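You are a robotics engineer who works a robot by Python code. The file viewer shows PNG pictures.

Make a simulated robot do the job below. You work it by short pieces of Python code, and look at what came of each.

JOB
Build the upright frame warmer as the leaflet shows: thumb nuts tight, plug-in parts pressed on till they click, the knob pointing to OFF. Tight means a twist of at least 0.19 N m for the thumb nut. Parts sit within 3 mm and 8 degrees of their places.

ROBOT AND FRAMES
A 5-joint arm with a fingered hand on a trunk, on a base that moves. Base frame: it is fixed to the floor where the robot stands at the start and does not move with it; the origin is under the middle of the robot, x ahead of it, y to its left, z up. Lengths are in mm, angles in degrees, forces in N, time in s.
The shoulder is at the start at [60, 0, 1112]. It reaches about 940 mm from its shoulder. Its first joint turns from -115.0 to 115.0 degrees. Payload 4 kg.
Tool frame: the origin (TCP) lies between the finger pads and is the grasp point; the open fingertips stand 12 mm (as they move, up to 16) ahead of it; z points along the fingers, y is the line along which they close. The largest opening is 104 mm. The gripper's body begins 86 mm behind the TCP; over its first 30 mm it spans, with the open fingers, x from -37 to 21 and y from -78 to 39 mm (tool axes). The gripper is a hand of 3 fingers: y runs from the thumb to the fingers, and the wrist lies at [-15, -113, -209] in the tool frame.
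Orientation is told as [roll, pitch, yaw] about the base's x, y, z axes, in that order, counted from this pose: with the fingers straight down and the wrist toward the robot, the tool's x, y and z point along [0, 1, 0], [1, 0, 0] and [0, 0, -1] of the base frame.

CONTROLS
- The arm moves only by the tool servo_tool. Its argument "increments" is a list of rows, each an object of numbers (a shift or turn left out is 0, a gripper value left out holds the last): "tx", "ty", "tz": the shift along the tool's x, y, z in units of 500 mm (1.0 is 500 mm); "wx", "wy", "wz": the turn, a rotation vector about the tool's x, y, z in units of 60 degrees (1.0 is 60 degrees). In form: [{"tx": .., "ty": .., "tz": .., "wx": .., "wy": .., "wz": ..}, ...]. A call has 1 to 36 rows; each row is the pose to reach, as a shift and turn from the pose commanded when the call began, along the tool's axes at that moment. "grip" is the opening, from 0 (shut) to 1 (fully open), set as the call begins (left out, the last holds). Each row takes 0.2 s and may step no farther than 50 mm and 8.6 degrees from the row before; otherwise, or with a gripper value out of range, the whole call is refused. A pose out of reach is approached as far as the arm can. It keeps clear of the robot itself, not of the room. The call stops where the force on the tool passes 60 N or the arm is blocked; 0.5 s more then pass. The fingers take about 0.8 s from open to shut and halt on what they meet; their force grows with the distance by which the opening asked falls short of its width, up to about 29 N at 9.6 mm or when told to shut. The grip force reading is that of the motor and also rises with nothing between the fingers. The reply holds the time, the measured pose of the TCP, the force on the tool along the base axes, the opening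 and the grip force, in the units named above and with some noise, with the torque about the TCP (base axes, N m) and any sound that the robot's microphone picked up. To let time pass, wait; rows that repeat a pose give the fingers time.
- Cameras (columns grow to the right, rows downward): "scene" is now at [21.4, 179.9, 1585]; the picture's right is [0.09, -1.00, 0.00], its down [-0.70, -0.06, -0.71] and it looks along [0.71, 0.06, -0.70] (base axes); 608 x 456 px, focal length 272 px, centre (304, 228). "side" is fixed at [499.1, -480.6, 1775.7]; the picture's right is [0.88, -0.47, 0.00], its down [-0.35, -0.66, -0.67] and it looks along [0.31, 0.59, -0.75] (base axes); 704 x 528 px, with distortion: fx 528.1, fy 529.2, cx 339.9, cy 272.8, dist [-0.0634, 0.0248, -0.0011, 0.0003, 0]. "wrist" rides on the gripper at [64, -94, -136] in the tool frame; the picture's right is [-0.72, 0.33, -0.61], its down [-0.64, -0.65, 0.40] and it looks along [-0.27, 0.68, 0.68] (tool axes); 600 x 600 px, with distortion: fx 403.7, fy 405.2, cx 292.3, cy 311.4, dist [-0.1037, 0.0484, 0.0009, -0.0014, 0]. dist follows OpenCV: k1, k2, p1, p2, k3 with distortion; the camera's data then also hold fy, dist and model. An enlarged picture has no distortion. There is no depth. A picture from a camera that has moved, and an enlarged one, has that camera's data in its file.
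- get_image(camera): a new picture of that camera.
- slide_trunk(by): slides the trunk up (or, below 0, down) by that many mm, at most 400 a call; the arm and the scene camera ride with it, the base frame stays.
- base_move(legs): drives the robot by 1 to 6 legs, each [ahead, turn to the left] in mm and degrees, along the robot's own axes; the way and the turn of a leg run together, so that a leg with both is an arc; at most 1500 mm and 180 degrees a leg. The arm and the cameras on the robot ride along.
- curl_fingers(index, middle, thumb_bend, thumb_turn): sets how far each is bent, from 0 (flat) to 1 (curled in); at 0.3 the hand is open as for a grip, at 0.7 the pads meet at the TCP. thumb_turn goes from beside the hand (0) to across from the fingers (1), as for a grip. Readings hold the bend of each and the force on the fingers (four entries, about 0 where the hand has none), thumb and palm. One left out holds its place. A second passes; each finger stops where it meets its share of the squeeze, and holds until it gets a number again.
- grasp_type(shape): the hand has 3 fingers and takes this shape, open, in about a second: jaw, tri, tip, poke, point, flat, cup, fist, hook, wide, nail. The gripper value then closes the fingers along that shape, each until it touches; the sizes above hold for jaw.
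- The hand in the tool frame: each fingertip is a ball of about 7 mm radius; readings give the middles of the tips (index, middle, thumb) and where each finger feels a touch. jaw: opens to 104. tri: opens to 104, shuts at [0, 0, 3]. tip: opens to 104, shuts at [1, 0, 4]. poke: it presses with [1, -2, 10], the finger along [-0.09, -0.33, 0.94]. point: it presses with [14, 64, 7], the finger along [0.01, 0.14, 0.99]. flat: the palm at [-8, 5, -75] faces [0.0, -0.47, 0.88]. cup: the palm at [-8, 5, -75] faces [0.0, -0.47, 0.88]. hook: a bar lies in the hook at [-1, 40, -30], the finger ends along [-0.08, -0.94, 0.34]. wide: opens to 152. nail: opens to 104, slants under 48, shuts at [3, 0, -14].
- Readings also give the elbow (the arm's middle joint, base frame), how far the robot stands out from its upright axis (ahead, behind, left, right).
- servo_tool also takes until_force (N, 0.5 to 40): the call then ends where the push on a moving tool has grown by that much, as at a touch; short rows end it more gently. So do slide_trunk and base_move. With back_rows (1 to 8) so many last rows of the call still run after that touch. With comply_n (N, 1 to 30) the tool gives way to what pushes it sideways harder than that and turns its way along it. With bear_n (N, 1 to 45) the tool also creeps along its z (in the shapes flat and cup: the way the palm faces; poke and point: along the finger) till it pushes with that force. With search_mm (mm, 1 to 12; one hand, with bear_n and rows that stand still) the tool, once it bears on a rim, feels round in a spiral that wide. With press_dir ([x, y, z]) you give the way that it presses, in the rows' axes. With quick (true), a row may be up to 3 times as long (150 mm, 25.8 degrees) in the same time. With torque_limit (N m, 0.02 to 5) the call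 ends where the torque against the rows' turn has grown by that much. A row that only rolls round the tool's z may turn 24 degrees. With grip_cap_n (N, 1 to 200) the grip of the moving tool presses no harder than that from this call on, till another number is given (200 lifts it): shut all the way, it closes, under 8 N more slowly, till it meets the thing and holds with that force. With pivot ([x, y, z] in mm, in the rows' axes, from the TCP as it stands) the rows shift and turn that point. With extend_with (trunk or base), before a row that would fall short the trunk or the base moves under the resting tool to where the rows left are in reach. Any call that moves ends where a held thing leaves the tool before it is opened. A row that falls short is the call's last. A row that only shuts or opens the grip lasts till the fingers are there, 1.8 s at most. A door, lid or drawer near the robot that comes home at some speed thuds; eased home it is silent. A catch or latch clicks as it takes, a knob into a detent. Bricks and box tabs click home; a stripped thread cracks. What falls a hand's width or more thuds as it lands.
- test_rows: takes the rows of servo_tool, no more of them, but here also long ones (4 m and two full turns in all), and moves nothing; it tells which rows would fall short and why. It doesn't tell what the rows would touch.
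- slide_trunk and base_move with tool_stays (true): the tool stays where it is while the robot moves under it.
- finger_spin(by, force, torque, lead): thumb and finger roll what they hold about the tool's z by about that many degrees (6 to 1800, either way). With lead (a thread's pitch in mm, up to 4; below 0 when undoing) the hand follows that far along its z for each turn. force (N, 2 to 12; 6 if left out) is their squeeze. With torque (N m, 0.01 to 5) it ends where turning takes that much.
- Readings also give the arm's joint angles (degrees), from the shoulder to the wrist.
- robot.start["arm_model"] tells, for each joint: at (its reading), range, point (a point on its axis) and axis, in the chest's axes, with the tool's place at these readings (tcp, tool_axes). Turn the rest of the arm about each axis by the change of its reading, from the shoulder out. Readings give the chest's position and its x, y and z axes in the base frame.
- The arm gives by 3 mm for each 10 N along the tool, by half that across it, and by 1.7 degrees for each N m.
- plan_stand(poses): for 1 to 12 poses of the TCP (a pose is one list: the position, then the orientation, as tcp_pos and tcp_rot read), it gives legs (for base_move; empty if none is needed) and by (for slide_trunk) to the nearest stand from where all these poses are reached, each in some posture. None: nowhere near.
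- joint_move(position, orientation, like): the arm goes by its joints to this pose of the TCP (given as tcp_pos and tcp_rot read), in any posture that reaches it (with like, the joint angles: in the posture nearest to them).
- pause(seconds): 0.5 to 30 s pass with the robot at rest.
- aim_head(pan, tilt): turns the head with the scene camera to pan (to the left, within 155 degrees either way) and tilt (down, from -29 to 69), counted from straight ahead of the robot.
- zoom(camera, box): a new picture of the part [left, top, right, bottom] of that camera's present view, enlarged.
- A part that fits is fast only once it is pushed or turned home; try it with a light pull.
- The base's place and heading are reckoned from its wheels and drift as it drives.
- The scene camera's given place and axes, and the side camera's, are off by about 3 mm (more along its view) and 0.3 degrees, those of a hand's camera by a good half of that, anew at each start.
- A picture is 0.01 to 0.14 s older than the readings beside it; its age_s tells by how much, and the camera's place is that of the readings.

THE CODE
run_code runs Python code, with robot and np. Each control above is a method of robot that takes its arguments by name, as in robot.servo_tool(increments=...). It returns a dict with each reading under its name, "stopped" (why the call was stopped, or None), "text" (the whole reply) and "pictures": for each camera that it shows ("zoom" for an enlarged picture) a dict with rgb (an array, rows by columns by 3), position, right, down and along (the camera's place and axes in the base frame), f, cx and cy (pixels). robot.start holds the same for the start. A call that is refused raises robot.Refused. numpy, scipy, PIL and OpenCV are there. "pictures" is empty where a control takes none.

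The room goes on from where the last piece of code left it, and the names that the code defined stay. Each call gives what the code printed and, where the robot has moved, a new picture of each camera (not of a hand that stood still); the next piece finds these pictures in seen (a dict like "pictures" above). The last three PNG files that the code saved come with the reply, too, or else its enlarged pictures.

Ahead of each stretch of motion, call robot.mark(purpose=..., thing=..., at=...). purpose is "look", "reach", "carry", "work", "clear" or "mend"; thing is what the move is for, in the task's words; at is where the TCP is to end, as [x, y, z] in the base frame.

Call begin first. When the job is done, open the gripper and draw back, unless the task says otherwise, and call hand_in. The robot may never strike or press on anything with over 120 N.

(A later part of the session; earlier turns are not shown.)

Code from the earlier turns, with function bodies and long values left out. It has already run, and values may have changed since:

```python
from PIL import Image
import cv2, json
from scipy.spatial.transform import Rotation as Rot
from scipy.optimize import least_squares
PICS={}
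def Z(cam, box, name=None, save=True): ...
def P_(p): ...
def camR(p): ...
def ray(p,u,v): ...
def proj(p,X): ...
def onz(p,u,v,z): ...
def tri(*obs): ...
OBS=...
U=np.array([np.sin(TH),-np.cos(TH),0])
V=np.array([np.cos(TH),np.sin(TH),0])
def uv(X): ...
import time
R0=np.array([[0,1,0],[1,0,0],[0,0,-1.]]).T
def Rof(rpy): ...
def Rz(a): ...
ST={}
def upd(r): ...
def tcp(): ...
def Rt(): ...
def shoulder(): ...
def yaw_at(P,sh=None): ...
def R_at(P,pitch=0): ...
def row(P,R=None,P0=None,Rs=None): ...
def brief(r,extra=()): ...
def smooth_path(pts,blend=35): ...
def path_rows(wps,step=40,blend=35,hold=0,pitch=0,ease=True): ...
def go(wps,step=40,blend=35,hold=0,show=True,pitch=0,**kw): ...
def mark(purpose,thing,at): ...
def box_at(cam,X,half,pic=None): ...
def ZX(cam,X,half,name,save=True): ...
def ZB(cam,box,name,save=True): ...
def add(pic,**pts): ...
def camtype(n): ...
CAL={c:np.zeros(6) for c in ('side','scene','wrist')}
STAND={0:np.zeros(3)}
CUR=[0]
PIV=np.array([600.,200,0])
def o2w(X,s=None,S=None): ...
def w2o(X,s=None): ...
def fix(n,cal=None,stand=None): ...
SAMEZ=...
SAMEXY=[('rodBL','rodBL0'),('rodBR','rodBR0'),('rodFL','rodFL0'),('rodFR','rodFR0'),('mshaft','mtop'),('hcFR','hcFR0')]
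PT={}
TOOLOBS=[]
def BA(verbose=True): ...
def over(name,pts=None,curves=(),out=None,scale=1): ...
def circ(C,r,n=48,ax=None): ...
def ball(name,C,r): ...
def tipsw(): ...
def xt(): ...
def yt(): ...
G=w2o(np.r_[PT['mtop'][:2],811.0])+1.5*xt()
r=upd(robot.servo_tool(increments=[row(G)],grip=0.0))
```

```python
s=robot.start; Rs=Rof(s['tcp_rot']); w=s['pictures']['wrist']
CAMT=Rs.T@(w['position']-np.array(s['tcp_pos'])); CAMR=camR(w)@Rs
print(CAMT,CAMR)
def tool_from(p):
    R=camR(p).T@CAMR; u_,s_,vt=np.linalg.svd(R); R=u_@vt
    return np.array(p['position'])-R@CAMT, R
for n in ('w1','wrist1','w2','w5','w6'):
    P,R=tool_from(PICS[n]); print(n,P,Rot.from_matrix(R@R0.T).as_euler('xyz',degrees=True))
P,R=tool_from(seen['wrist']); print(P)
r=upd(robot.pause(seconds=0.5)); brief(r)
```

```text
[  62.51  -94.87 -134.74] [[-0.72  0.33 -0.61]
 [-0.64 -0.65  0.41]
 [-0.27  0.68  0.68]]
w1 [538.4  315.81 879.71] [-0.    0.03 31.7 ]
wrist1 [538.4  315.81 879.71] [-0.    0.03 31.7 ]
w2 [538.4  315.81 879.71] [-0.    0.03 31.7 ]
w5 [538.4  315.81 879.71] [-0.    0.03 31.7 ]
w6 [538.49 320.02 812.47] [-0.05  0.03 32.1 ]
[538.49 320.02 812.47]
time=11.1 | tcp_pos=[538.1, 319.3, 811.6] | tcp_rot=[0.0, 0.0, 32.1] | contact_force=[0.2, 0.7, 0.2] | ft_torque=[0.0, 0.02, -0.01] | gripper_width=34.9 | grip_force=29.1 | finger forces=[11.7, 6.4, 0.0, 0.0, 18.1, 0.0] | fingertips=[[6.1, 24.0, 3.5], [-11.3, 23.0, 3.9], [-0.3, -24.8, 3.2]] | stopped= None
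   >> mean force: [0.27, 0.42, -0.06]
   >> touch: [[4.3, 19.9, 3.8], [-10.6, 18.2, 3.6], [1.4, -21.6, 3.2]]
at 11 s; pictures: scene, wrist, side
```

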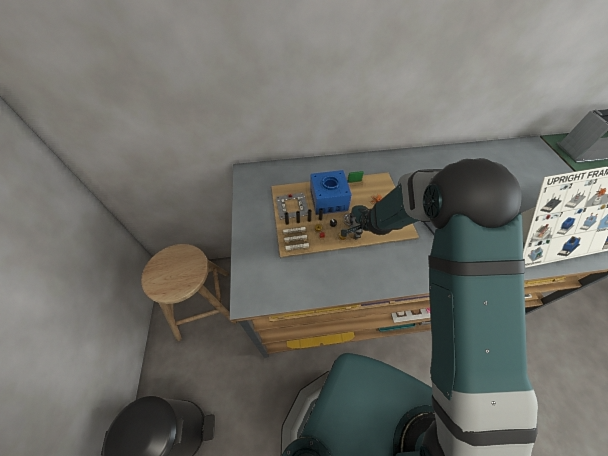

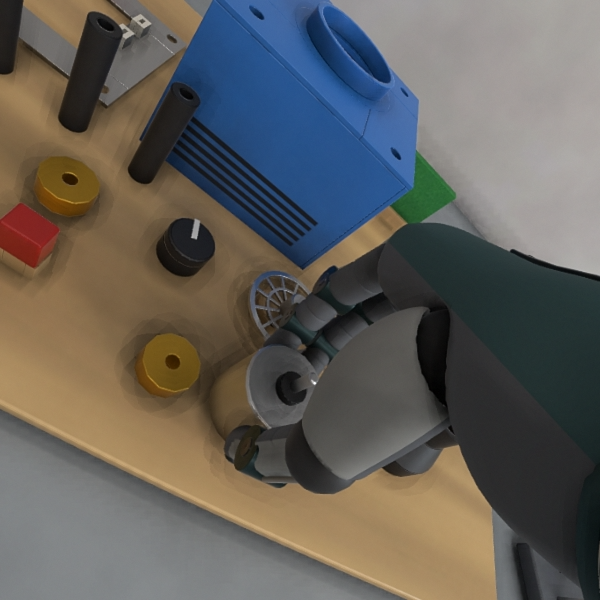

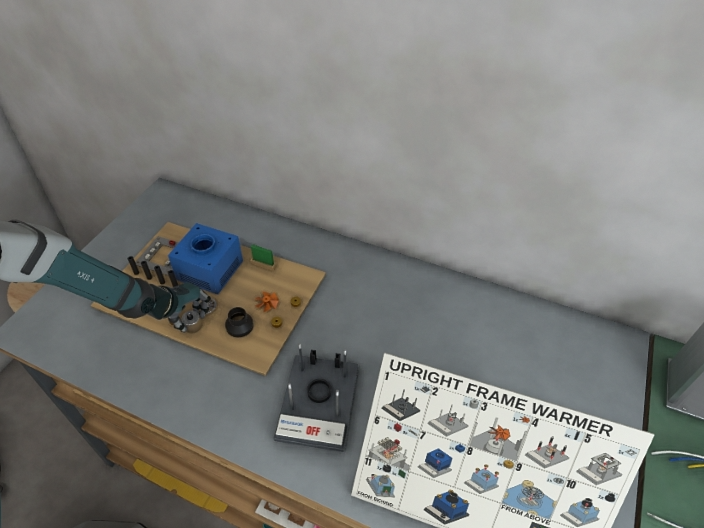

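```python
ZB('wrist',[20,0,220,200],'w7'); ZB('wrist',[20,130,300,410],'w8'); ZB('wrist',[200,310,360,470],'w9')
print(PICS['w7']['position'],PICS['w6']['position'])
for n,ks in (('w7',['sp3','sp4','pBR','pR1','nut1']),('w8',['nut1','nut2','knob']),('w9',['mshaft','mtop'])):
    for k in ks: print(n,k,proj(fix(n),PT[k]))
```

```text
[424.8 322.6 947. ] [424.9 322.7 947.2]
w7 sp3 [255.34  76.46]
w7 sp4 [494.59 289.08]
w7 pBR [449.84 122.73]
w7 pR1 [360.75  66.27]
w7 nut1 [161.27 531.22]
w8 nut1 [113.52 110.04]
w8 nut2 [337.43 492.25]
w8 knob [375.96 243.12]
w9 mshaft [414.87 253.91]
w9 mtop [320.65 297.12]
at 11 s; pictures: w7.png, w8.png, w9.png
```

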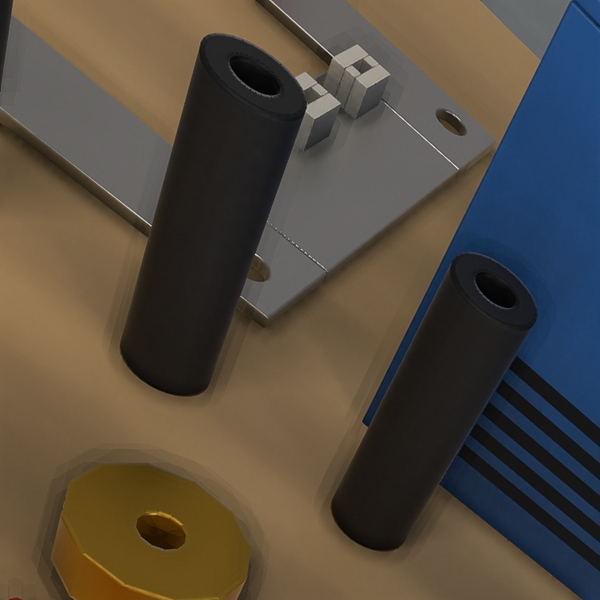

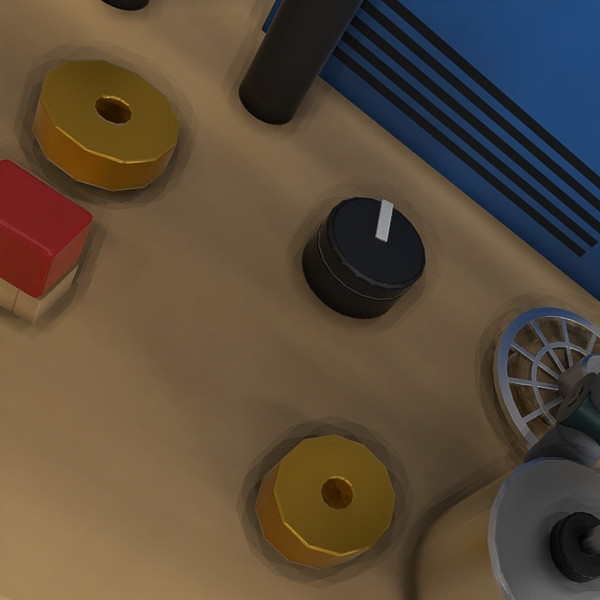

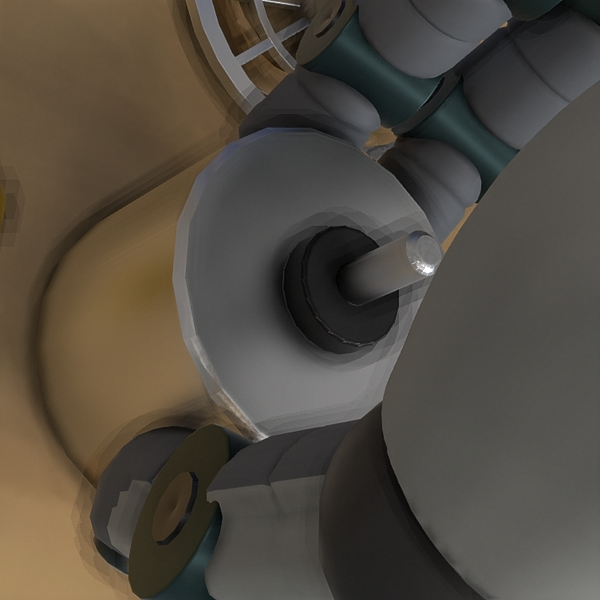

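```python
add('w7',sp3=(255,76),sp4=(496,290),pBR=(451,122),pR1=(360,66),nut1=(161,529.5)); add('w8',nut2=(337,493),knob=(377,240),nut1=(113,109))
BA()
CAMT=np.array([64.,-94,-136])
POSE={}
def upd(r):
    for k,v in r.items():
        if k!='pictures': ST[k]=v
    p=r.get('pictures',{}).get('wrist') or robot.get_image(camera='wrist')['pictures']['wrist']
    POSE['P'],POSE['R']=tool_from(p); return r
def refresh():
    p=robot.get_image(camera='wrist')['pictures']['wrist']; POSE['P'],POSE['R']=tool_from(p); return p
def tcp(): return POSE['P'].copy()
def Rt(): return POSE['R'].copy()
def ZB(cam,box,name,save=True):
    p=Z(cam,box,name,save); p['cam']=cam; p['st']=dict(ST); p['stand']=CUR[0]
    if cam=='wrist': p['tcp'],p['Rt']=tool_from(p)
    else: p['tcp'],p['Rt']=tcp(),Rt()
    return p
def ZX(cam,X,half,name,save=True):
    X=np.array(X,float) if cam=='side' else w2o(X)
    return ZB(cam,box_at(cam,X,half),name,save)
def brief(r,extra=()):
    print(f"t={r['time']} P={tcp()} (read {r['tcp_pos']}) rot={r['tcp_rot']} F={r['contact_force']} T={r['ft_torque']} w={r['gripper_width']} g={r['grip_force']} ff={r['finger forces']} tips={r['fingertips']} stopped={r.get('stopped')}", *[f'{k}={r.get(k)}' for k in extra])
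    for l in r['text'].split('\n'):
        if l.split(':')[0] not in ('time','tcp_pos','tcp_rot','contact_force','ft_torque','gripper_width','grip_force','shape','bend','finger forces','fingertips','joint angles','elbow','trunk travel left (down, up)','robot x, y, heading','stands out','chest position','chest axes','head pan, tilt',"joints allow a turn about the tool's z of"): print('   >>',l)
refresh(); print(tcp())
MOTOR_T=Rt().T@(w2o(PT['mtop'])-tcp()); print('motor top in tool',MOTOR_T)
C=np.mean([PT[k] for k in ('rodBL0','rodBR0','rodFL0','rodFR0')],axis=0); print(C)
mark('carry','motor',[C[0],C[1],819])
r=go([tcp()+[0,0,135]],step=35)
r=upd(robot.base_move(legs=[[0,-55]],tool_stays=True)); brief(r,['joint angles','robot x, y, heading','chest position','chest axes','stands out'])
upd(robot.aim_head(pan=82,tilt=60))
```

```text
cost 32.425135978711516 n 352
{'side': array([-1.12,  0.94,  3.52, -0.14,  0.02, -0.09]), 'scene': array([ 0.28, -0.77, -1.47,  0.21,  0.12, -0.22]), 'wrist': array([-0.04, -0.36,  0.54,  0.14,  0.  ,  0.12])} {0: array([0., 0., 0.])}
  big w2 pfuse [1.62 2.53]
  big w1 mtop [ 2.09 -2.77]
[538.39 318.17 810.96]
motor top in tool [-1.51  0.64 -3.89]
[718.47  22.28 791.93]
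t=12.5 P=[538.74 319.3  944.97] (read [538.9, 319.5, 945.4]) rot=[0.1, 0.0, 32.1] F=[0.5, 0.0, -2.3] T=[-0.01, 0.01, -0.02] w=30.4 g=29.2 ff=[17.4, 9.8, 0.0, 0.0, 26.6, 0.1] tips=[[6.9, 22.6, 3.7], [-11.4, 23.2, 4.0], [-0.3, -24.8, 3.2]] stopped=None
   >> touch: [[4.3, 19.9, 4.3], [-9.4, 18.1, 4.3], [0.5, -21.1, 2.7]]
   err [ 0.35  1.13 -1.  ]
t=16.1 P=[538.88 319.35 944.57] (read [538.4, 319.8, 945.2]) rot=[0.3, -0.1, 33.1] F=[-0.3, 0.4, -1.1] T=[0.02, 0.0, -0.02] w=30.0 g=29.4 ff=[18.0, 11.0, 0.0, 0.1, 28.0, 0.0] tips=[[6.9, 22.6, 3.7], [-11.4, 23.2, 4.0], [-0.3, -24.8, 3.2]] stopped=None joint angles=[-53.1, 30.4, 0.0, 106.1, 0.0, 6.4, 0.7] robot x, y, heading=[-2.7, 0.1, -19.5] chest position=[0.5, -0.7, 1111.7] chest axes=[[0.9431, -0.3325, -0.0001], [0.3325, 0.9431, -0.0004], [0.0002, 0.0003, 1.0]] stands out=[455.0, 286.0, 530.0, 326.0]
   >> touch: [[4.3, 20.0, 3.5], [-10.0, 18.6, 3.9], [-0.1, -20.0, 2.7]]
   >> cut short: leg 1
at 18 s; pictures: scene, wrist, side
```

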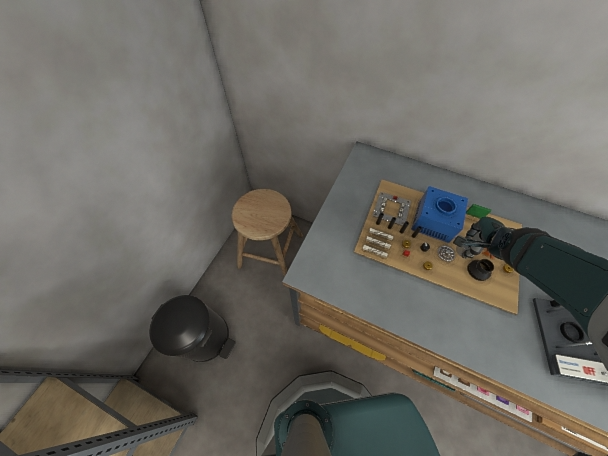

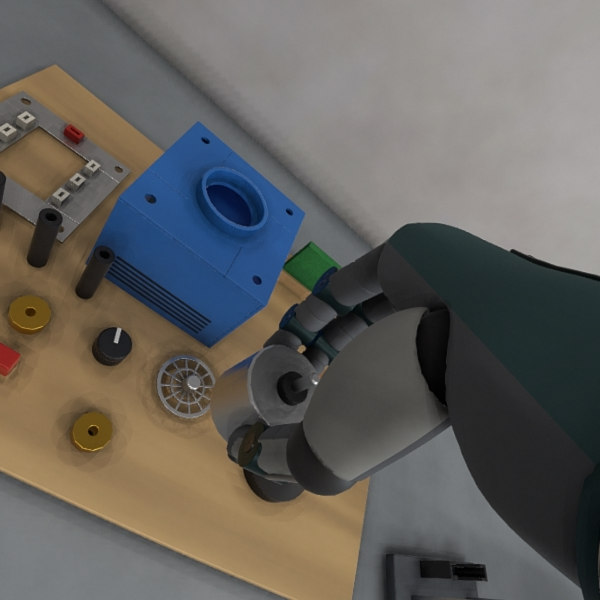

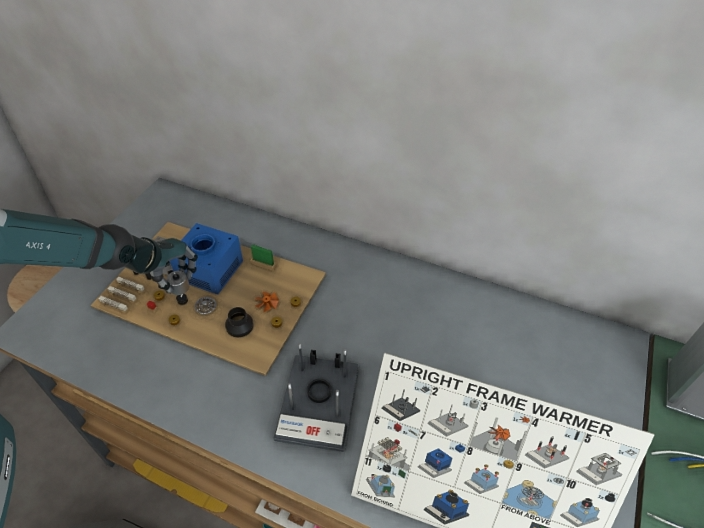

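```python
def heading(): a=ST['chest axes'][0]; return np.degrees(np.arctan2(a[1],a[0]))
def centre(): return np.array(ST['chest position'][:2],float)
def drive(c,h,legs):
    c=np.array(c,float); tr=[c.copy()]
    for L,t in legs:
        for i in range(10):
            hm=np.radians(h+t/20); k=np.sinc(np.radians(t/10)/2/np.pi); c=c+L/10*k*np.array([np.cos(hm),np.sin(hm)]); h+=t/10; tr.append(c.copy())
    return c,h,np.array(tr)
def fromuv(u,v,z=0): return U*u+V*v+np.array([0,0,z])
def plan_drive(sh_w,h_w,single=False,hw=1.0):
    g=w2o(np.r_[sh_w[:2],0])[:2]; hg=h_w-STAND[CUR[0]][2]; c0,h0=centre(),heading()
    d=(g-60*np.array([np.cos(np.radians(hg)),np.sin(np.radians(hg))])-c0); L=np.linalg.norm(d)*np.sign(d@U[:2])
    def legs(x): return [[x[0],x[1]]] if single else [[x[0]/2,x[1]],[x[0]/2,x[2]]]
    def res(x):
        c,h,_=drive(c0,h0,legs(x)); s=c+60*np.array([np.cos(np.radians(h)),np.sin(np.radians(h))])
        return np.r_[s-g,(h-hg)*(1e-3 if single else hw)]
    s=least_squares(res,[L,0] if single else [L,0,0]); lg=[[round(float(a),1),round(float(b),2)] for a,b in legs(s.x)]
    c,h,tr=drive(c0,h0,lg); print('legs',lg,'end heading',round(h,1),'centre uv',uv(o2w(np.r_[c,0]))[:2],'max v',max(uv(o2w(np.r_[t,0]))[1] for t in tr).round(1))
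    return lg
for i in range(3):
    d=-55-heading()
    if d>-2: break
    r=upd(robot.base_move(legs=[[0,max(d,-18)]],tool_stays=True)); brief(r,['joint angles','robot x, y, heading'])
lg=plan_drive(fromuv(522,35),-36,single=True)
lg2=plan_drive(fromuv(522,35),-36)
```

```text
t=21.2 P=[539.5  319.8  944.18] (read [538.4, 320.7, 945.3]) rot=[0.8, -0.1, 33.4] F=[-0.1, 0.0, -2.0] T=[0.01, 0.02, 0.0] w=29.9 g=28.8 ff=[17.7, 11.4, 0.0, 0.1, 28.1, 0.0] tips=[[6.9, 22.6, 3.7], [-11.4, 23.2, 4.0], [-0.3, -24.8, 3.2]] stopped=None joint angles=[-71.8, 32.6, 0.0, 102.2, 0.0, 8.1, 1.4] robot x, y, heading=[2.6, 1.1, -37.2]
   >> touch: [[4.3, 20.3, 4.2], [-10.0, 19.1, 4.4], [-0.3, -20.3, 3.7]]
t=24.5 P=[537.7  320.24 943.39] (read [538.9, 320.8, 944.9]) rot=[1.0, 0.0, 33.4] F=[-0.4, -0.8, -1.5] T=[0.0, -0.02, 0.04] w=30.6 g=29.3 ff=[17.8, 11.9, 0.0, 0.0, 28.5, 0.1] tips=[[6.9, 22.6, 3.7], [-11.9, 23.7, 3.5], [-0.3, -24.8, 3.2]] stopped=None joint angles=[-89.7, 35.1, 0.0, 97.8, 0.0, 10.1, 1.7] robot x, y, heading=[1.9, -3.2, -54.8]
   >> touch: [[4.1, 19.6, 4.4], [-10.0, 19.2, 3.9], [0.5, -19.1, 2.2]]
legs [[463.7, 13.35]] end heading -41.6 centre uv [462.83  24.86] max v 24.9
legs [[233.0, 2.49], [233.0, 16.42]] end heading -36.0 centre uv [464.05  19.17] max v 19.2
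at 25 s; pictures: scene, wrist, side
```

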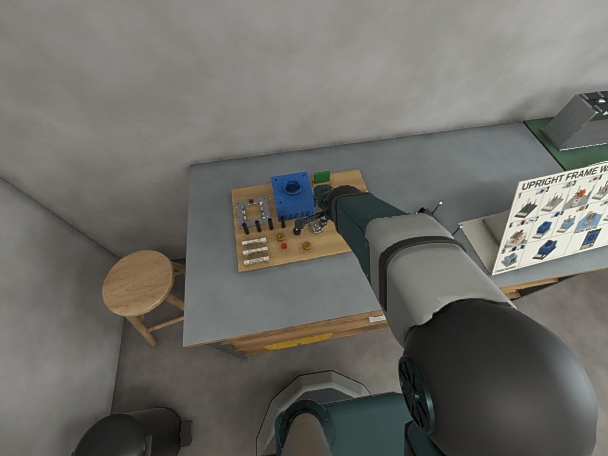

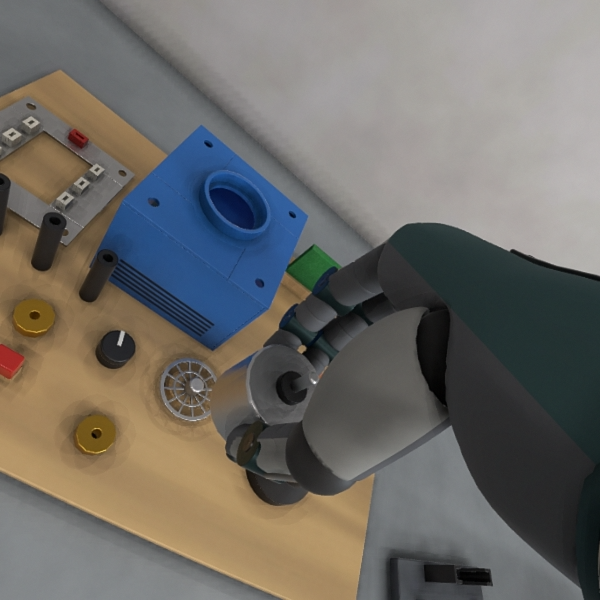

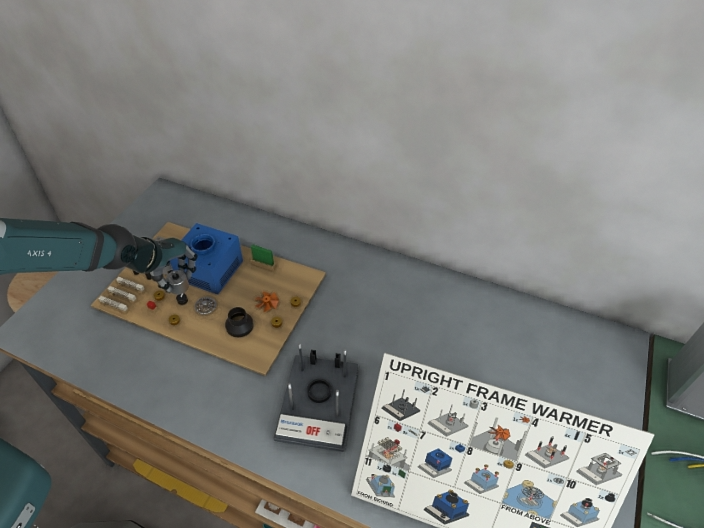

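```python
def newstand():
    k=max(STAND)+1; STAND[k]=STAND[CUR[0]].copy(); CUR[0]=k
def bmove(legs,**kw):
    r=upd(robot.base_move(legs=legs,**kw)); newstand(); brief(r,['joint angles','robot x, y, heading']); print('   shoulder uv',uv(o2w(shoulder())),'heading',heading()); return r
r=bmove(lg2)
ZX('wrist',C+[0,0,50],170,'w10'); ZX('scene',PT['hFL']+[0,-40,-60],50.7,'c10'); 
over('w10',pts=[PT[k] for k in PT if k.startswith('rod') or k in('ring','panBL','baseBL','boardFR')],out='a')
over('c10',pts=[PT[k] for k in PT],out='b')
```

```text
t=27.8 P=[695.38 146.34 944.23] (read [695.3, 145.1, 945.5]) rot=[1.1, 0.1, 52.4] F=[0.1, -0.8, -1.3] T=[-0.04, 0.01, -0.01] w=29.9 g=28.8 ff=[17.5, 11.9, 0.0, 0.1, 28.0, 0.1] tips=[[6.9, 22.6, 3.7], [-11.9, 23.7, 3.5], [-0.3, -24.8, 3.2]] stopped=None joint angles=[-89.7, 35.0, 0.0, 97.9, 0.0, 10.0, 1.7] robot x, y, heading=[289.1, -333.1, -36.0]
   >> touch: [[4.1, 20.2, 3.7], [-10.3, 19.1, 2.8], [0.7, -20.3, 2.7]]
   shoulder uv [ 498.81   34.98 1113.58] heading -35.94396734221014
at 28 s; pictures: scene, wrist, side, c10.png, a.png, b.png
```

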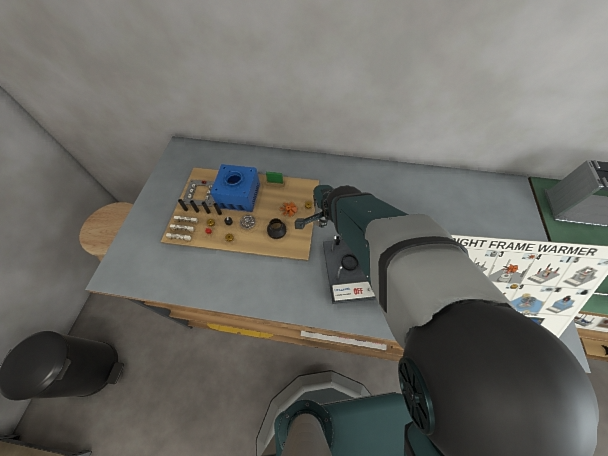

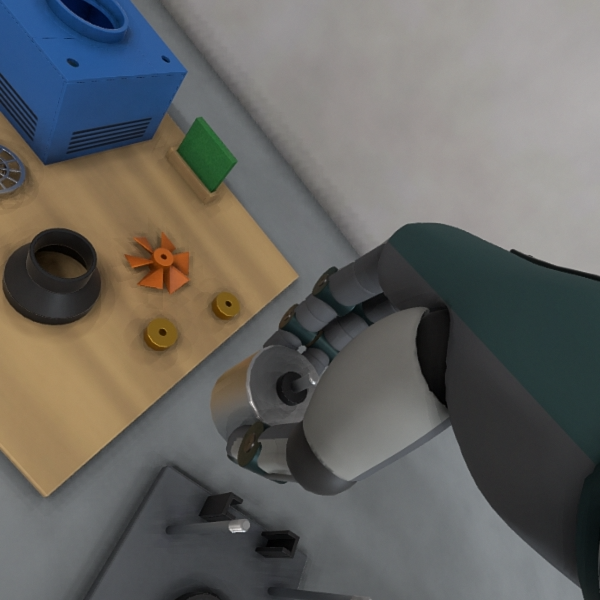

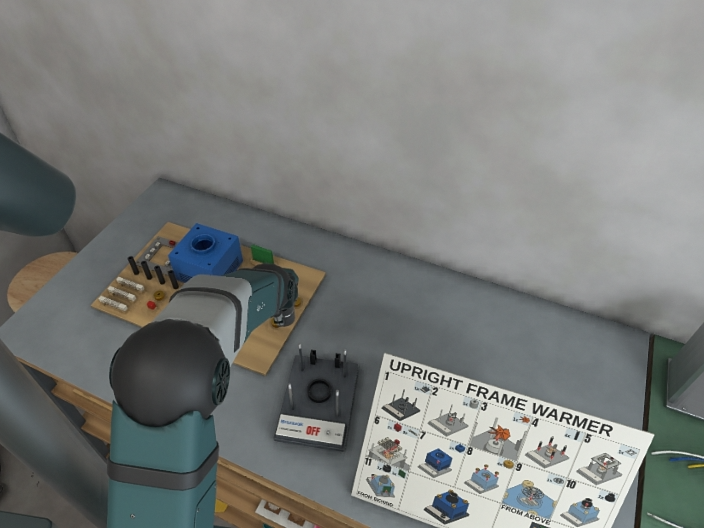

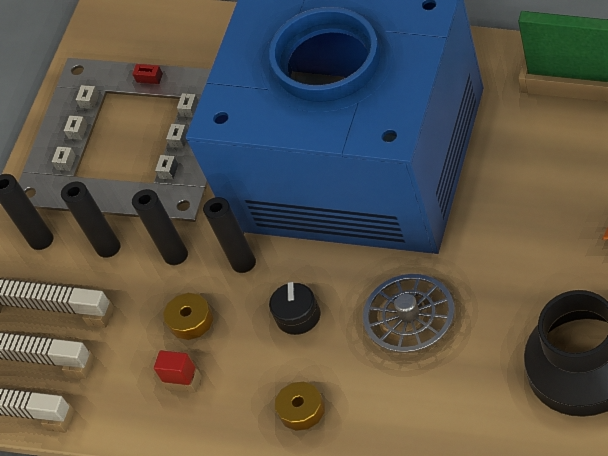

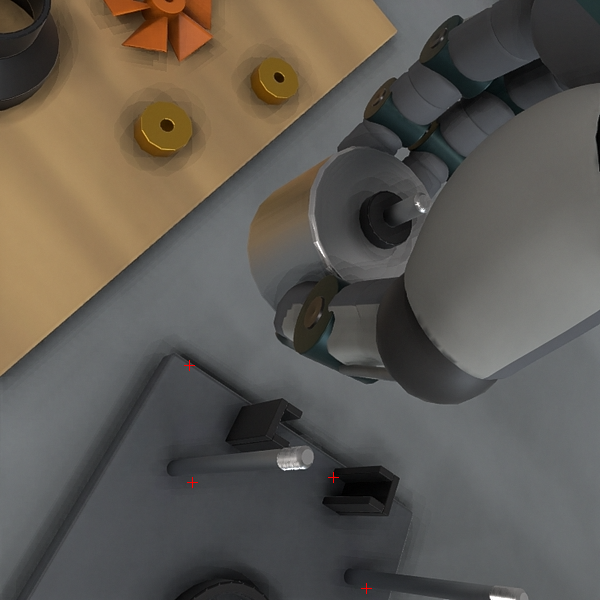

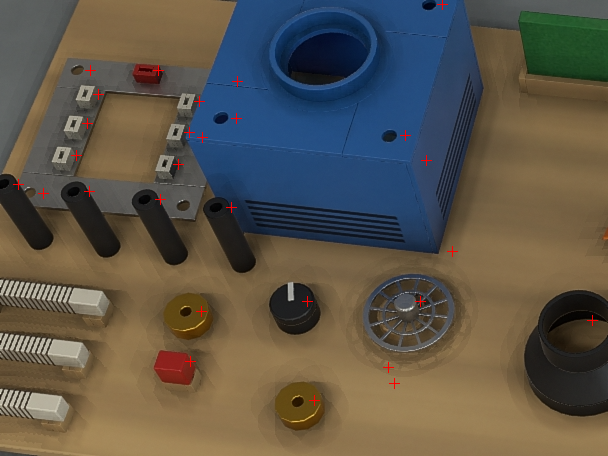

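```python
add('c10',pBL=(77,70),pfuse=(147,70),pL1=(86,93),pL2=(74,123),pL3=(62,154),pR1=(186,100),pR2=(176,130),pR3=(165,162),pFR=(183,205),hFL=(221,118),hFR=(389,136),hBR=(429,5),hcFR=(410,161),hcFR0=(438,252),sp2=(73,191),sp3=(144,199),sp4=(216,207),nut1=(185,311),nut2=(297,401),knob=(293,300),grille=(405,302))
ZB('wrist',[110,215,260,365],'w11'); ZB('wrist',[155,450,305,600],'w12'); ZB('wrist',[40,20,250,230],'w13')
```

```text
at 28 s; pictures: w11.png, w12.png, w13.png
```

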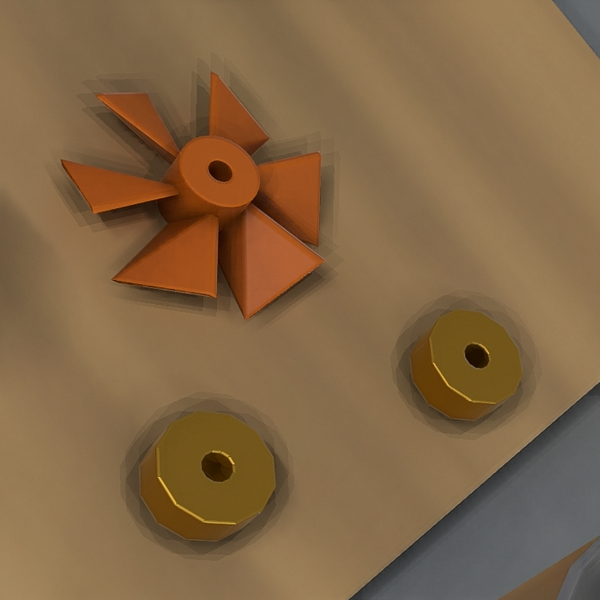

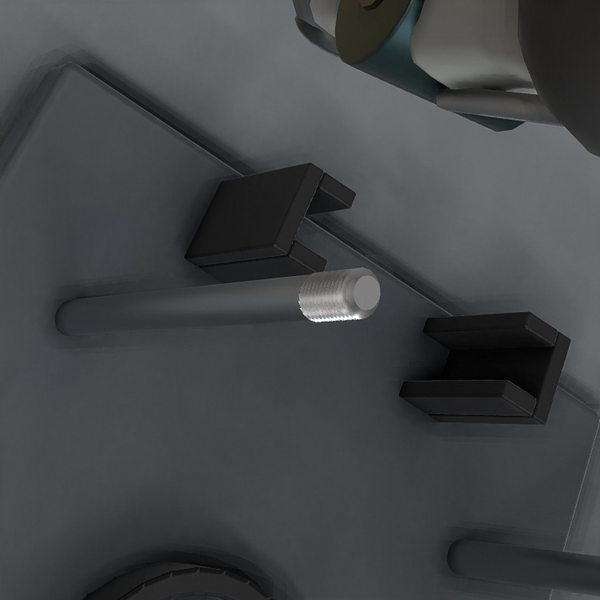

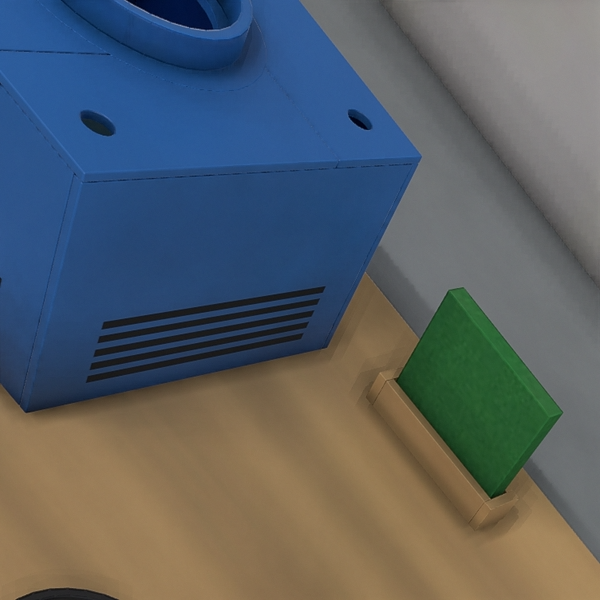

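```python
ZB('scene',[295,228,396,304],'c11'); ZB('wrist',[200,310,360,470],'w14'); ZB('scene',[255,165,356,241],'c12')
```

```text
at 28 s; pictures: c11.png, w14.png, c12.png
```

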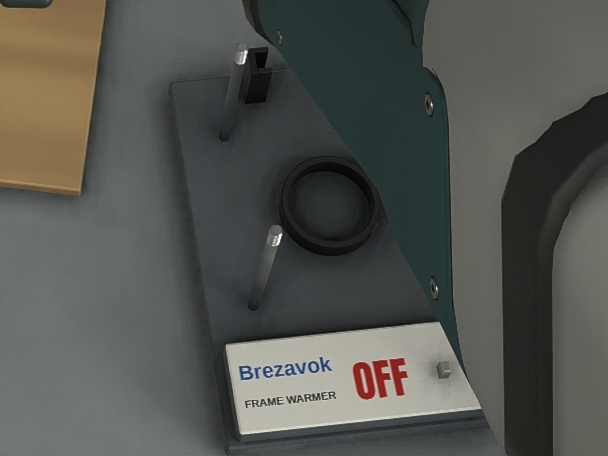

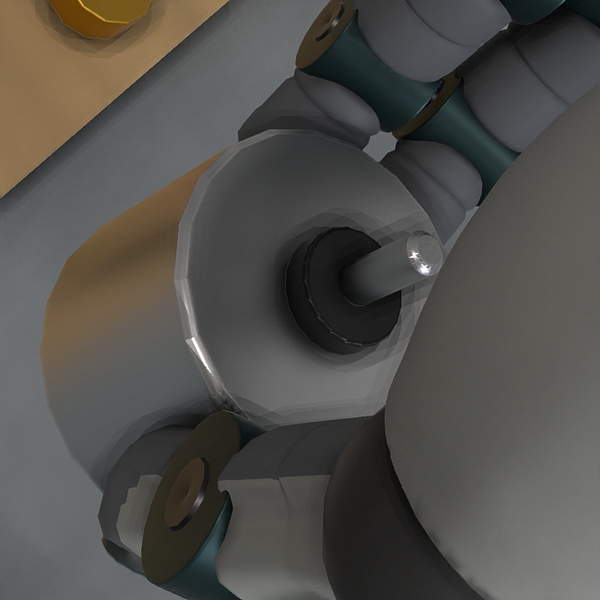

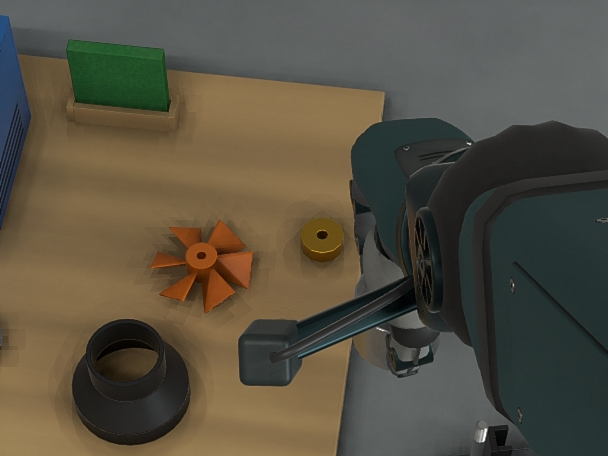

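```python
add('w13',fTFL=(449,290),fTBL=(464,288),fTBR=(563,412),fTFR=(549,419),hFR=(98,122),hBR=(360,120),hcFR=(82,174),hcBR=(421,157),hcFR0=(26,412))
add('c12',fTFL=(67,51),fTBL=(69,40),fTBR=(164,48),fTFR=(163,59),fan=(201,255),nut4=(322,234),noz=(126,351),rodBL=(482,425))
add('sp5',fTFL=(217,128),fTBL=(226,116),fTBR=(345,153),fTFR=(337,166),fan=(310,439),nut4=(485,449))
add('w11',fan=(218,170),nut3=(218,466),nut4=(477,356))
add('w12',rodBL=(367,292),rodBL0=(70,317),rodBR0=(462,557))
add('c11',rodBL=(242,47),rodFL=(275,230),rodBL0=(223,136),rodFL0=(253,306),ring=(329,200),panBL=(225,344),panFL=(237,435),shaft=(446,367))
SAMEZ.append(['fTFL','fTBL','fTBR','fTFR'])
BA()
for k in PT:
    if k[:3] in('rod','rin','pan','sha','fan','nut','fTF','fTB','mto','msh'): print(k,PT[k],uv(PT[k])[:2])
C=np.mean([PT[k] for k in ('rodBL0','rodBR0','rodFL0','rodFR0')],axis=0); print(C)
def in_tool(name,u,v,zt):
    p=PICS[name]; o,d=ray(fix(name),u,v); s=p.get('stand',0)
    o=p['Rt'].T@(w2o(o,s)-p['tcp']); d=p['Rt'].T@(Rz(STAND[s][2]).T@d); return o+d*(zt-o[2])/d[2]
def tool_w(name,Xt):
    p=PICS[name]; return o2w(p['tcp']+np.array(Xt,float)@p['Rt'].T,p.get('stand',0))
zt=811-PT['mshaft'][2]; print(zt,in_tool('w14',424,255,zt))
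m=in_tool('w14',424,255,zt)
over('w14',curves=[tool_w('w14',circ([m[0],m[1],z],20)) for z in (811-PT['mtop'][2],811-PT['mtop'][2]+30)],out='a')
over('c11',curves=[circ([C[0],C[1],PT['ring'][2]],r_) for r_ in (20.5,24.5)],out='b',scale=1.5)
```

```text
cost 60.6674167047316 n 473
{'side': array([-2.45, -0.46,  3.88, -0.07,  0.08, -0.13]), 'scene': array([ 1.31, -1.29, -1.08,  0.25,  0.12, -0.25]), 'wrist': array([ 1.33,  0.22, -4.26,  0.24, -0.03,  0.07])} {0: array([0., 0., 0.]), 1: array([ 4.94, -3.91,  0.35])}
  big w12 rodBL [0.68 3.47]
  big w2 pfuse [1.72 3.74]
  big w1 mtop [ 2.28 -4.56]
  big w3 hFL [-2.04  1.67]
rodBL [707.29  86.83 894.35] [374.46 606.28]
rodBR [779.88  30.61 894.43] [463.72 627.78]
rodFL [651.18  14.02 894.44] [396.2  516.97]
rodFR [724.   -42.04 894.43] [485.48 538.75]
rodBL0 [707.21  86.9  794.85] [374.35 606.26]
rodBR0 [780.03  30.48 794.86] [463.92 627.81]
rodFL0 [651.1   13.85 794.84] [396.29 516.79]
rodFR0 [723.9  -42.11 794.84] [485.48 538.62]
ring [716.1   23.11 805.11] [429.7  573.31]
panBL [622.82   7.66 809.38] [383.44 490.86]
panBR [725.21 -71.05 809.39] [508.88 521.55]
panFL [596.27 -26.39 809.4 ] [393.41 448.85]
panFR [ 699.06 -105.49  809.4 ] [519.41 479.61]
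shaft [686.77 -72.25 817.52] [485.78 490.8 ]
nut1 [491.87 434.46 802.32] [-31.53 655.51]
nut2 [503.27 345.93 802.33] [ 44.69 609.06]
nut3 [710.01 227.98 802.3 ] [266.   696.66]
nut4 [773.86 261.19 802.29] [280.01 767.25]
fan [714.28 298.09 802.95] [213.96 743.83]
mshaft [537.18 315.56 835.59] [ 89.59 616.53]
mtop [537.08 315.46 818.8 ] [ 89.61 616.4 ]
fTFL [735.5  433.21 847.4 ] [121.78 844.87]
fTBL [741.51 438.18 847.4 ] [121.66 852.67]
fTBR [776.54 395.25 847.4 ] [177.06 853.16]
fTFR [770.61 389.71 847.39] [177.68 845.07]
[715.56  22.28 794.85]
-24.591173918823984 [ -2.8   -2.05 -24.59]
at 28 s; pictures: a.png, b.png
```

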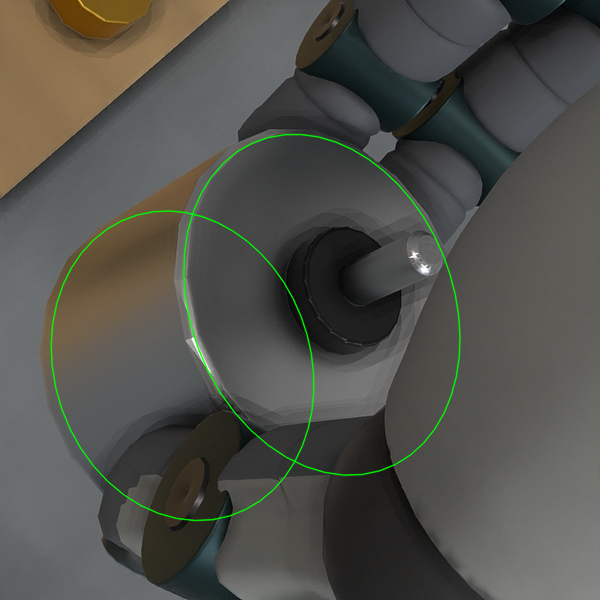

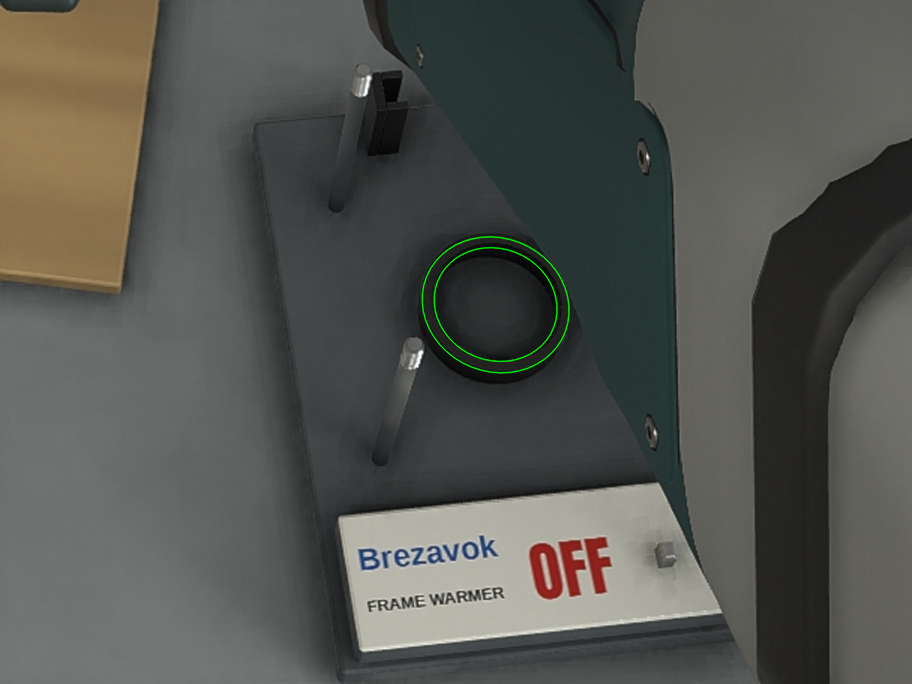

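```python
NUI={}
def grp(n):
    p=PICS[n]; c=camtype(n)
    if c=='side': return None
    if 'grp' not in p:
        for m,q in PICS.items():
            if 'grp' in q and camtype(m)==c and np.linalg.norm(q['position']-p['position'])<0.6 and np.linalg.norm(q['along']-p['along'])<0.002: p['grp']=q['grp']; break
        else: p['grp']=n
    return p['grp']
def fix(n,cal=None,stand=None,nui=None,usenui=True):
    p=P_(n); c=p.get('cam') or camtype(n); d=(cal or CAL)[c]
    if 'Ro' not in p:
        R=camR(p); u_,s_,vt=np.linalg.svd(R); p['Ro']=u_@vt
    R=p['Ro']; pos=np.array(p['position'],float)+R.T@d[:3]; R=Rot.from_rotvec(np.radians(d[3:])).as_matrix()@R
    if c!='side':
        g=(NUI if nui is None else nui).get(grp(n)) if (isinstance(n,str) and usenui) else None
        if g is not None: pos=pos+g[:3]; R=R@Rot.from_rotvec(np.radians(g[3:])).as_matrix().T
        S=(stand or STAND)[p.get('stand',0)]
        pos=o2w(pos,S=S); R=R@Rz(S[2]).T
    q={k:p[k] for k in ('f','cx','cy','fy','dist','rgb') if k in p}; q.update(position=pos,right=R[0],down=R[1],along=R[2]); return q
DIST=[]
def BA(verbose=True):
    names=[k for k in OBS if len(OBS[k])>=2]
    for k in names:
        if k not in PT: PT[k]=tri(*[(fix(p),u,v) for p,u,v in OBS[k]])[0]
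    ix={k:i for i,k in enumerate(names)}; bypic={}
    for i,k in enumerate(names):
        for p,u,v in OBS[k]: bypic.setdefault(p,[]).append((i,u,v))
    bypic={p:np.array(a) for p,a in bypic.items()}
    sts=sorted({PICS[p].get('stand',0) for p in bypic if camtype(p)!='side'}-{0}); cams=list(CAL)
    gs=sorted({grp(p) for p in bypic}-{None})
    x0=np.r_[np.concatenate([CAL[c] for c in cams]),np.concatenate([STAND[s] for s in sts]) if sts else [],np.concatenate([NUI.get(g,np.zeros(6)) for g in gs]),np.concatenate([PT[k] for k in names])]
    o=18+3*len(sts)
    def un(x):
        cal={c:x[6*i:6*i+6] for i,c in enumerate(cams)}; st=dict(STAND); st.update({s:x[18+3*i:21+3*i] for i,s in enumerate(sts)})
        return cal,st,{g:x[o+6*i:o+6*i+6] for i,g in enumerate(gs)},x[o+6*len(gs):].reshape(-1,3)
    def res(x,lab=False):
        cal,st,nu,X=un(x); r=[]; L=[]
        for p,a in bypic.items():
            q=fix(p,cal,st,nu); e=np.atleast_2d(proj(q,X[a[:,0].astype(int)]))-a[:,1:]
            r.append((e/(1.3 if camtype(p)=='wrist' else 0.7)).ravel())
            if lab: L+=[(p,names[int(i)],ee) for i,ee in zip(a[:,0],e)]
        for p,Xt,u,v,sg in TOOLOBS:
            pp=PICS[p]; Xw=o2w(pp['tcp']+pp['Rt']@np.array(Xt,float),S=st[pp.get('stand',0)])
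            e=proj(fix(p,cal,st,usenui=False),Xw)-[u,v]; r.append(e/sg)
            if lab: L.append((p,'tool',e))
        for c in cams: r.append(cal[c]/(np.array([3,3,5,.3,.3,.3]) if c!='wrist' else np.array([1.3,1.3,1.3,.17,.17,.17])))
        for g in gs: r.append(nu[g]/np.array([.6,.6,.6,.06,.06,.06]))
        for g in SAMEZ:
            z=X[[ix[k] for k in g if k in ix],2]; r.append((z-z.mean())/0.15)
        for a,b in SAMEXY:
            if a in ix and b in ix: r.append((X[ix[a],:2]-X[ix[b],:2])/0.3)
        for a,b,d,sg in DIST: r.append([(np.linalg.norm(X[ix[a]]-X[ix[b]])-d)/sg])
        return L if lab else np.concatenate(r)
    s=least_squares(res,x0,loss='soft_l1',f_scale=2,max_nfev=25)
    cal,st,nu,X=un(s.x); CAL.update(cal); STAND.update(st); NUI.update(nu); PT.update({k:X[i].copy() for i,k in enumerate(names)})
    if verbose:
        print('cost',s.cost,'n',len(s.fun)); print(CAL,{k:STAND[k] for k in sts}); print(nu)
        for p,k,e in res(s.x,True):
            if np.linalg.norm(e)>2.5: print('  big',p,k,e)
OBS['mtop']=[o for o in OBS['mtop'] if o[0]!='w1']
OBS['rodBL']=[o for o in OBS['rodBL'] if o[0]!='w12']
CAL['wrist'][:3]=0
t=time.time(); BA(); print(time.time()-t)
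for k in PT:
    if k[:3] in('rod','rin','sha','fan','nut','mto','msh','hBL','hFL','pBL'): print(k,PT[k],uv(PT[k])[:2])
def in_tool(name,u,v,zt):
    p=PICS[name]; o,d=ray(fix(name,usenui=False),u,v); s=p.get('stand',0)
    o=p['Rt'].T@(w2o(o,s)-p['tcp']); d=p['Rt'].T@(Rz(STAND[s][2]).T@d); return o+d*(zt-o[2])/d[2]
zt=811-PT['mshaft'][2]; print(zt,in_tool('w14',424,255,zt))
print(np.linalg.norm(PT['rodBL0']-PT['rodBR0']),np.linalg.norm(PT['rodBL0']-PT['rodFL0']),np.linalg.norm(PT['hBL']-PT['hBR']),np.linalg.norm(PT['hBL']-PT['hFL']))
print(proj(fix('w12'),PT['rodBL']))
```

```text
cost 97.08384351122218 n 502
{'side': array([-0.49, -0.23,  4.58, -0.07,  0.06, -0.06]), 'scene': array([ 1.2 , -1.23,  0.57,  0.22,  0.12, -0.15]), 'wrist': array([ 0.55,  0.27, -0.49,  0.16, -0.02,  0.13])} {1: array([ 6.01, -5.7 ,  0.32])}
{'c1': array([-0.03, -0.17, -0.1 , -0.04,  0.01,  0.01]), 'c12': array([ 0.31,  0.33, -0.25,  0.03, -0.01,  0.  ]), 'cb1': array([-0.38,  0.05,  0.27,  0.03,  0.01, -0.01]), 'w12': array([-0.31, -0.33,  0.77,  0.04, -0.  , -0.  ]), 'w2': array([ 0.2 ,  0.12, -0.26, -0.04,  0.02, -0.01]), 'w7': array([ 0.2 , -0.05, -0.29, -0.02, -0.  ,  0.01])}
  big w2 pfuse [1.71 2.96]
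15.506591796875
rodBL [710.    86.53 892.17] [376.39 608.21]
rodBR [782.75  30.59 892.26] [465.53 630.01]
rodFL [653.9   13.87 892.26] [398.02 519.  ]
rodFR [726.92 -42.24 892.25] [487.47 540.9 ]
rodBL0 [709.95  86.8  792.39] [376.15 608.34]
rodBR0 [783.03  30.37 792.41] [465.89 630.09]
rodFL0 [653.84  13.61 792.37] [398.19 518.78]
rodFR0 [726.81 -42.39 792.36] [487.51 540.72]
ring [719.05  23.05 802.5 ] [431.6  575.58]
shaft [689.7  -72.53 815.02] [487.84 492.91]
nut1 [494.08 435.22 799.12] [-30.73 657.71]
nut2 [505.62 346.64 799.13] [ 45.6  611.33]
nut3 [712.96 228.48 799.11] [267.47 699.27]
nut4 [776.98 261.91 799.1 ] [281.4  770.13]
fan [717.12 298.73 799.94] [215.24 746.44]
mshaft [539.74 316.4  832.14] [ 90.54 619.06]
hBL [638.54 527.75 873.37] [-12.63 828.31]
hFL [566.72 470.26 873.41] [-12.67 736.31]
pBL [545.48 634.84 787.29] [-154.39  822.64]
mtop [539.72 316.18 815.97] [ 90.7 618.9]
-21.143923450619354 [ -3.43   0.8  -21.14]
92.33583282154835 92.23112951459431 91.96497503862597 91.99737293055216
[368.79 295.76]
at 28 s; pictures: none, as the robot has not moved
```

```python
C=np.mean([PT[k] for k in ('rodBL0','rodBR0','rodFL0','rodFR0')],axis=0); print(C)
def tcp_for(Xw,off,z=None,pitch=0):
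    # TCP (odometry frame) that puts tool point off at world point Xw; z: TCP height instead
    X=w2o(Xw); P=X.copy()
    for i in range(3): P=X-R_at(P,pitch)@np.array(off,float)
    if z is not None: P[2]=z
    return P
mo=[-3.3,0.6,0]
H=tcp_for(C,mo,z=840)
r=go([[H[0],H[1],940],H],step=35,blend=22,hold=1)
ZX('wrist',C+[0,0,15],85,'w15'); 
over('w15',curves=[circ([C[0],C[1],PT['ring'][2]],r_) for r_ in (20.5,24.5)]+[tool_w('w15',circ([mo[0],mo[1],z],20)) for z in (-5,26)],out='a')
ZX('scene',C+[0,0,15],50.7,'c15')
```

```text
[718.41  22.1  792.38]
t=29.9 P=[708.85  28.37 841.55] (read [708.3, 28.5, 842.7]) rot=[0.0, 0.1, 45.3] F=[-0.1, 0.1, -1.2] T=[0.0, 0.02, -0.02] w=29.9 g=28.3 ff=[17.6, 11.8, 0.0, 0.0, 28.0, 0.0] tips=[[6.9, 22.6, 3.7], [-11.9, 23.7, 3.5], [-0.3, -24.8, 3.2]] stopped=None
   >> touch: [[4.6, 19.8, 3.5], [-10.0, 19.3, 3.2], [-0.2, -21.1, 2.9]]
   err [ 0.21 -0.68  1.55]
at 30 s; pictures: scene, wrist, side, w15.png, a.png, c15.png
```

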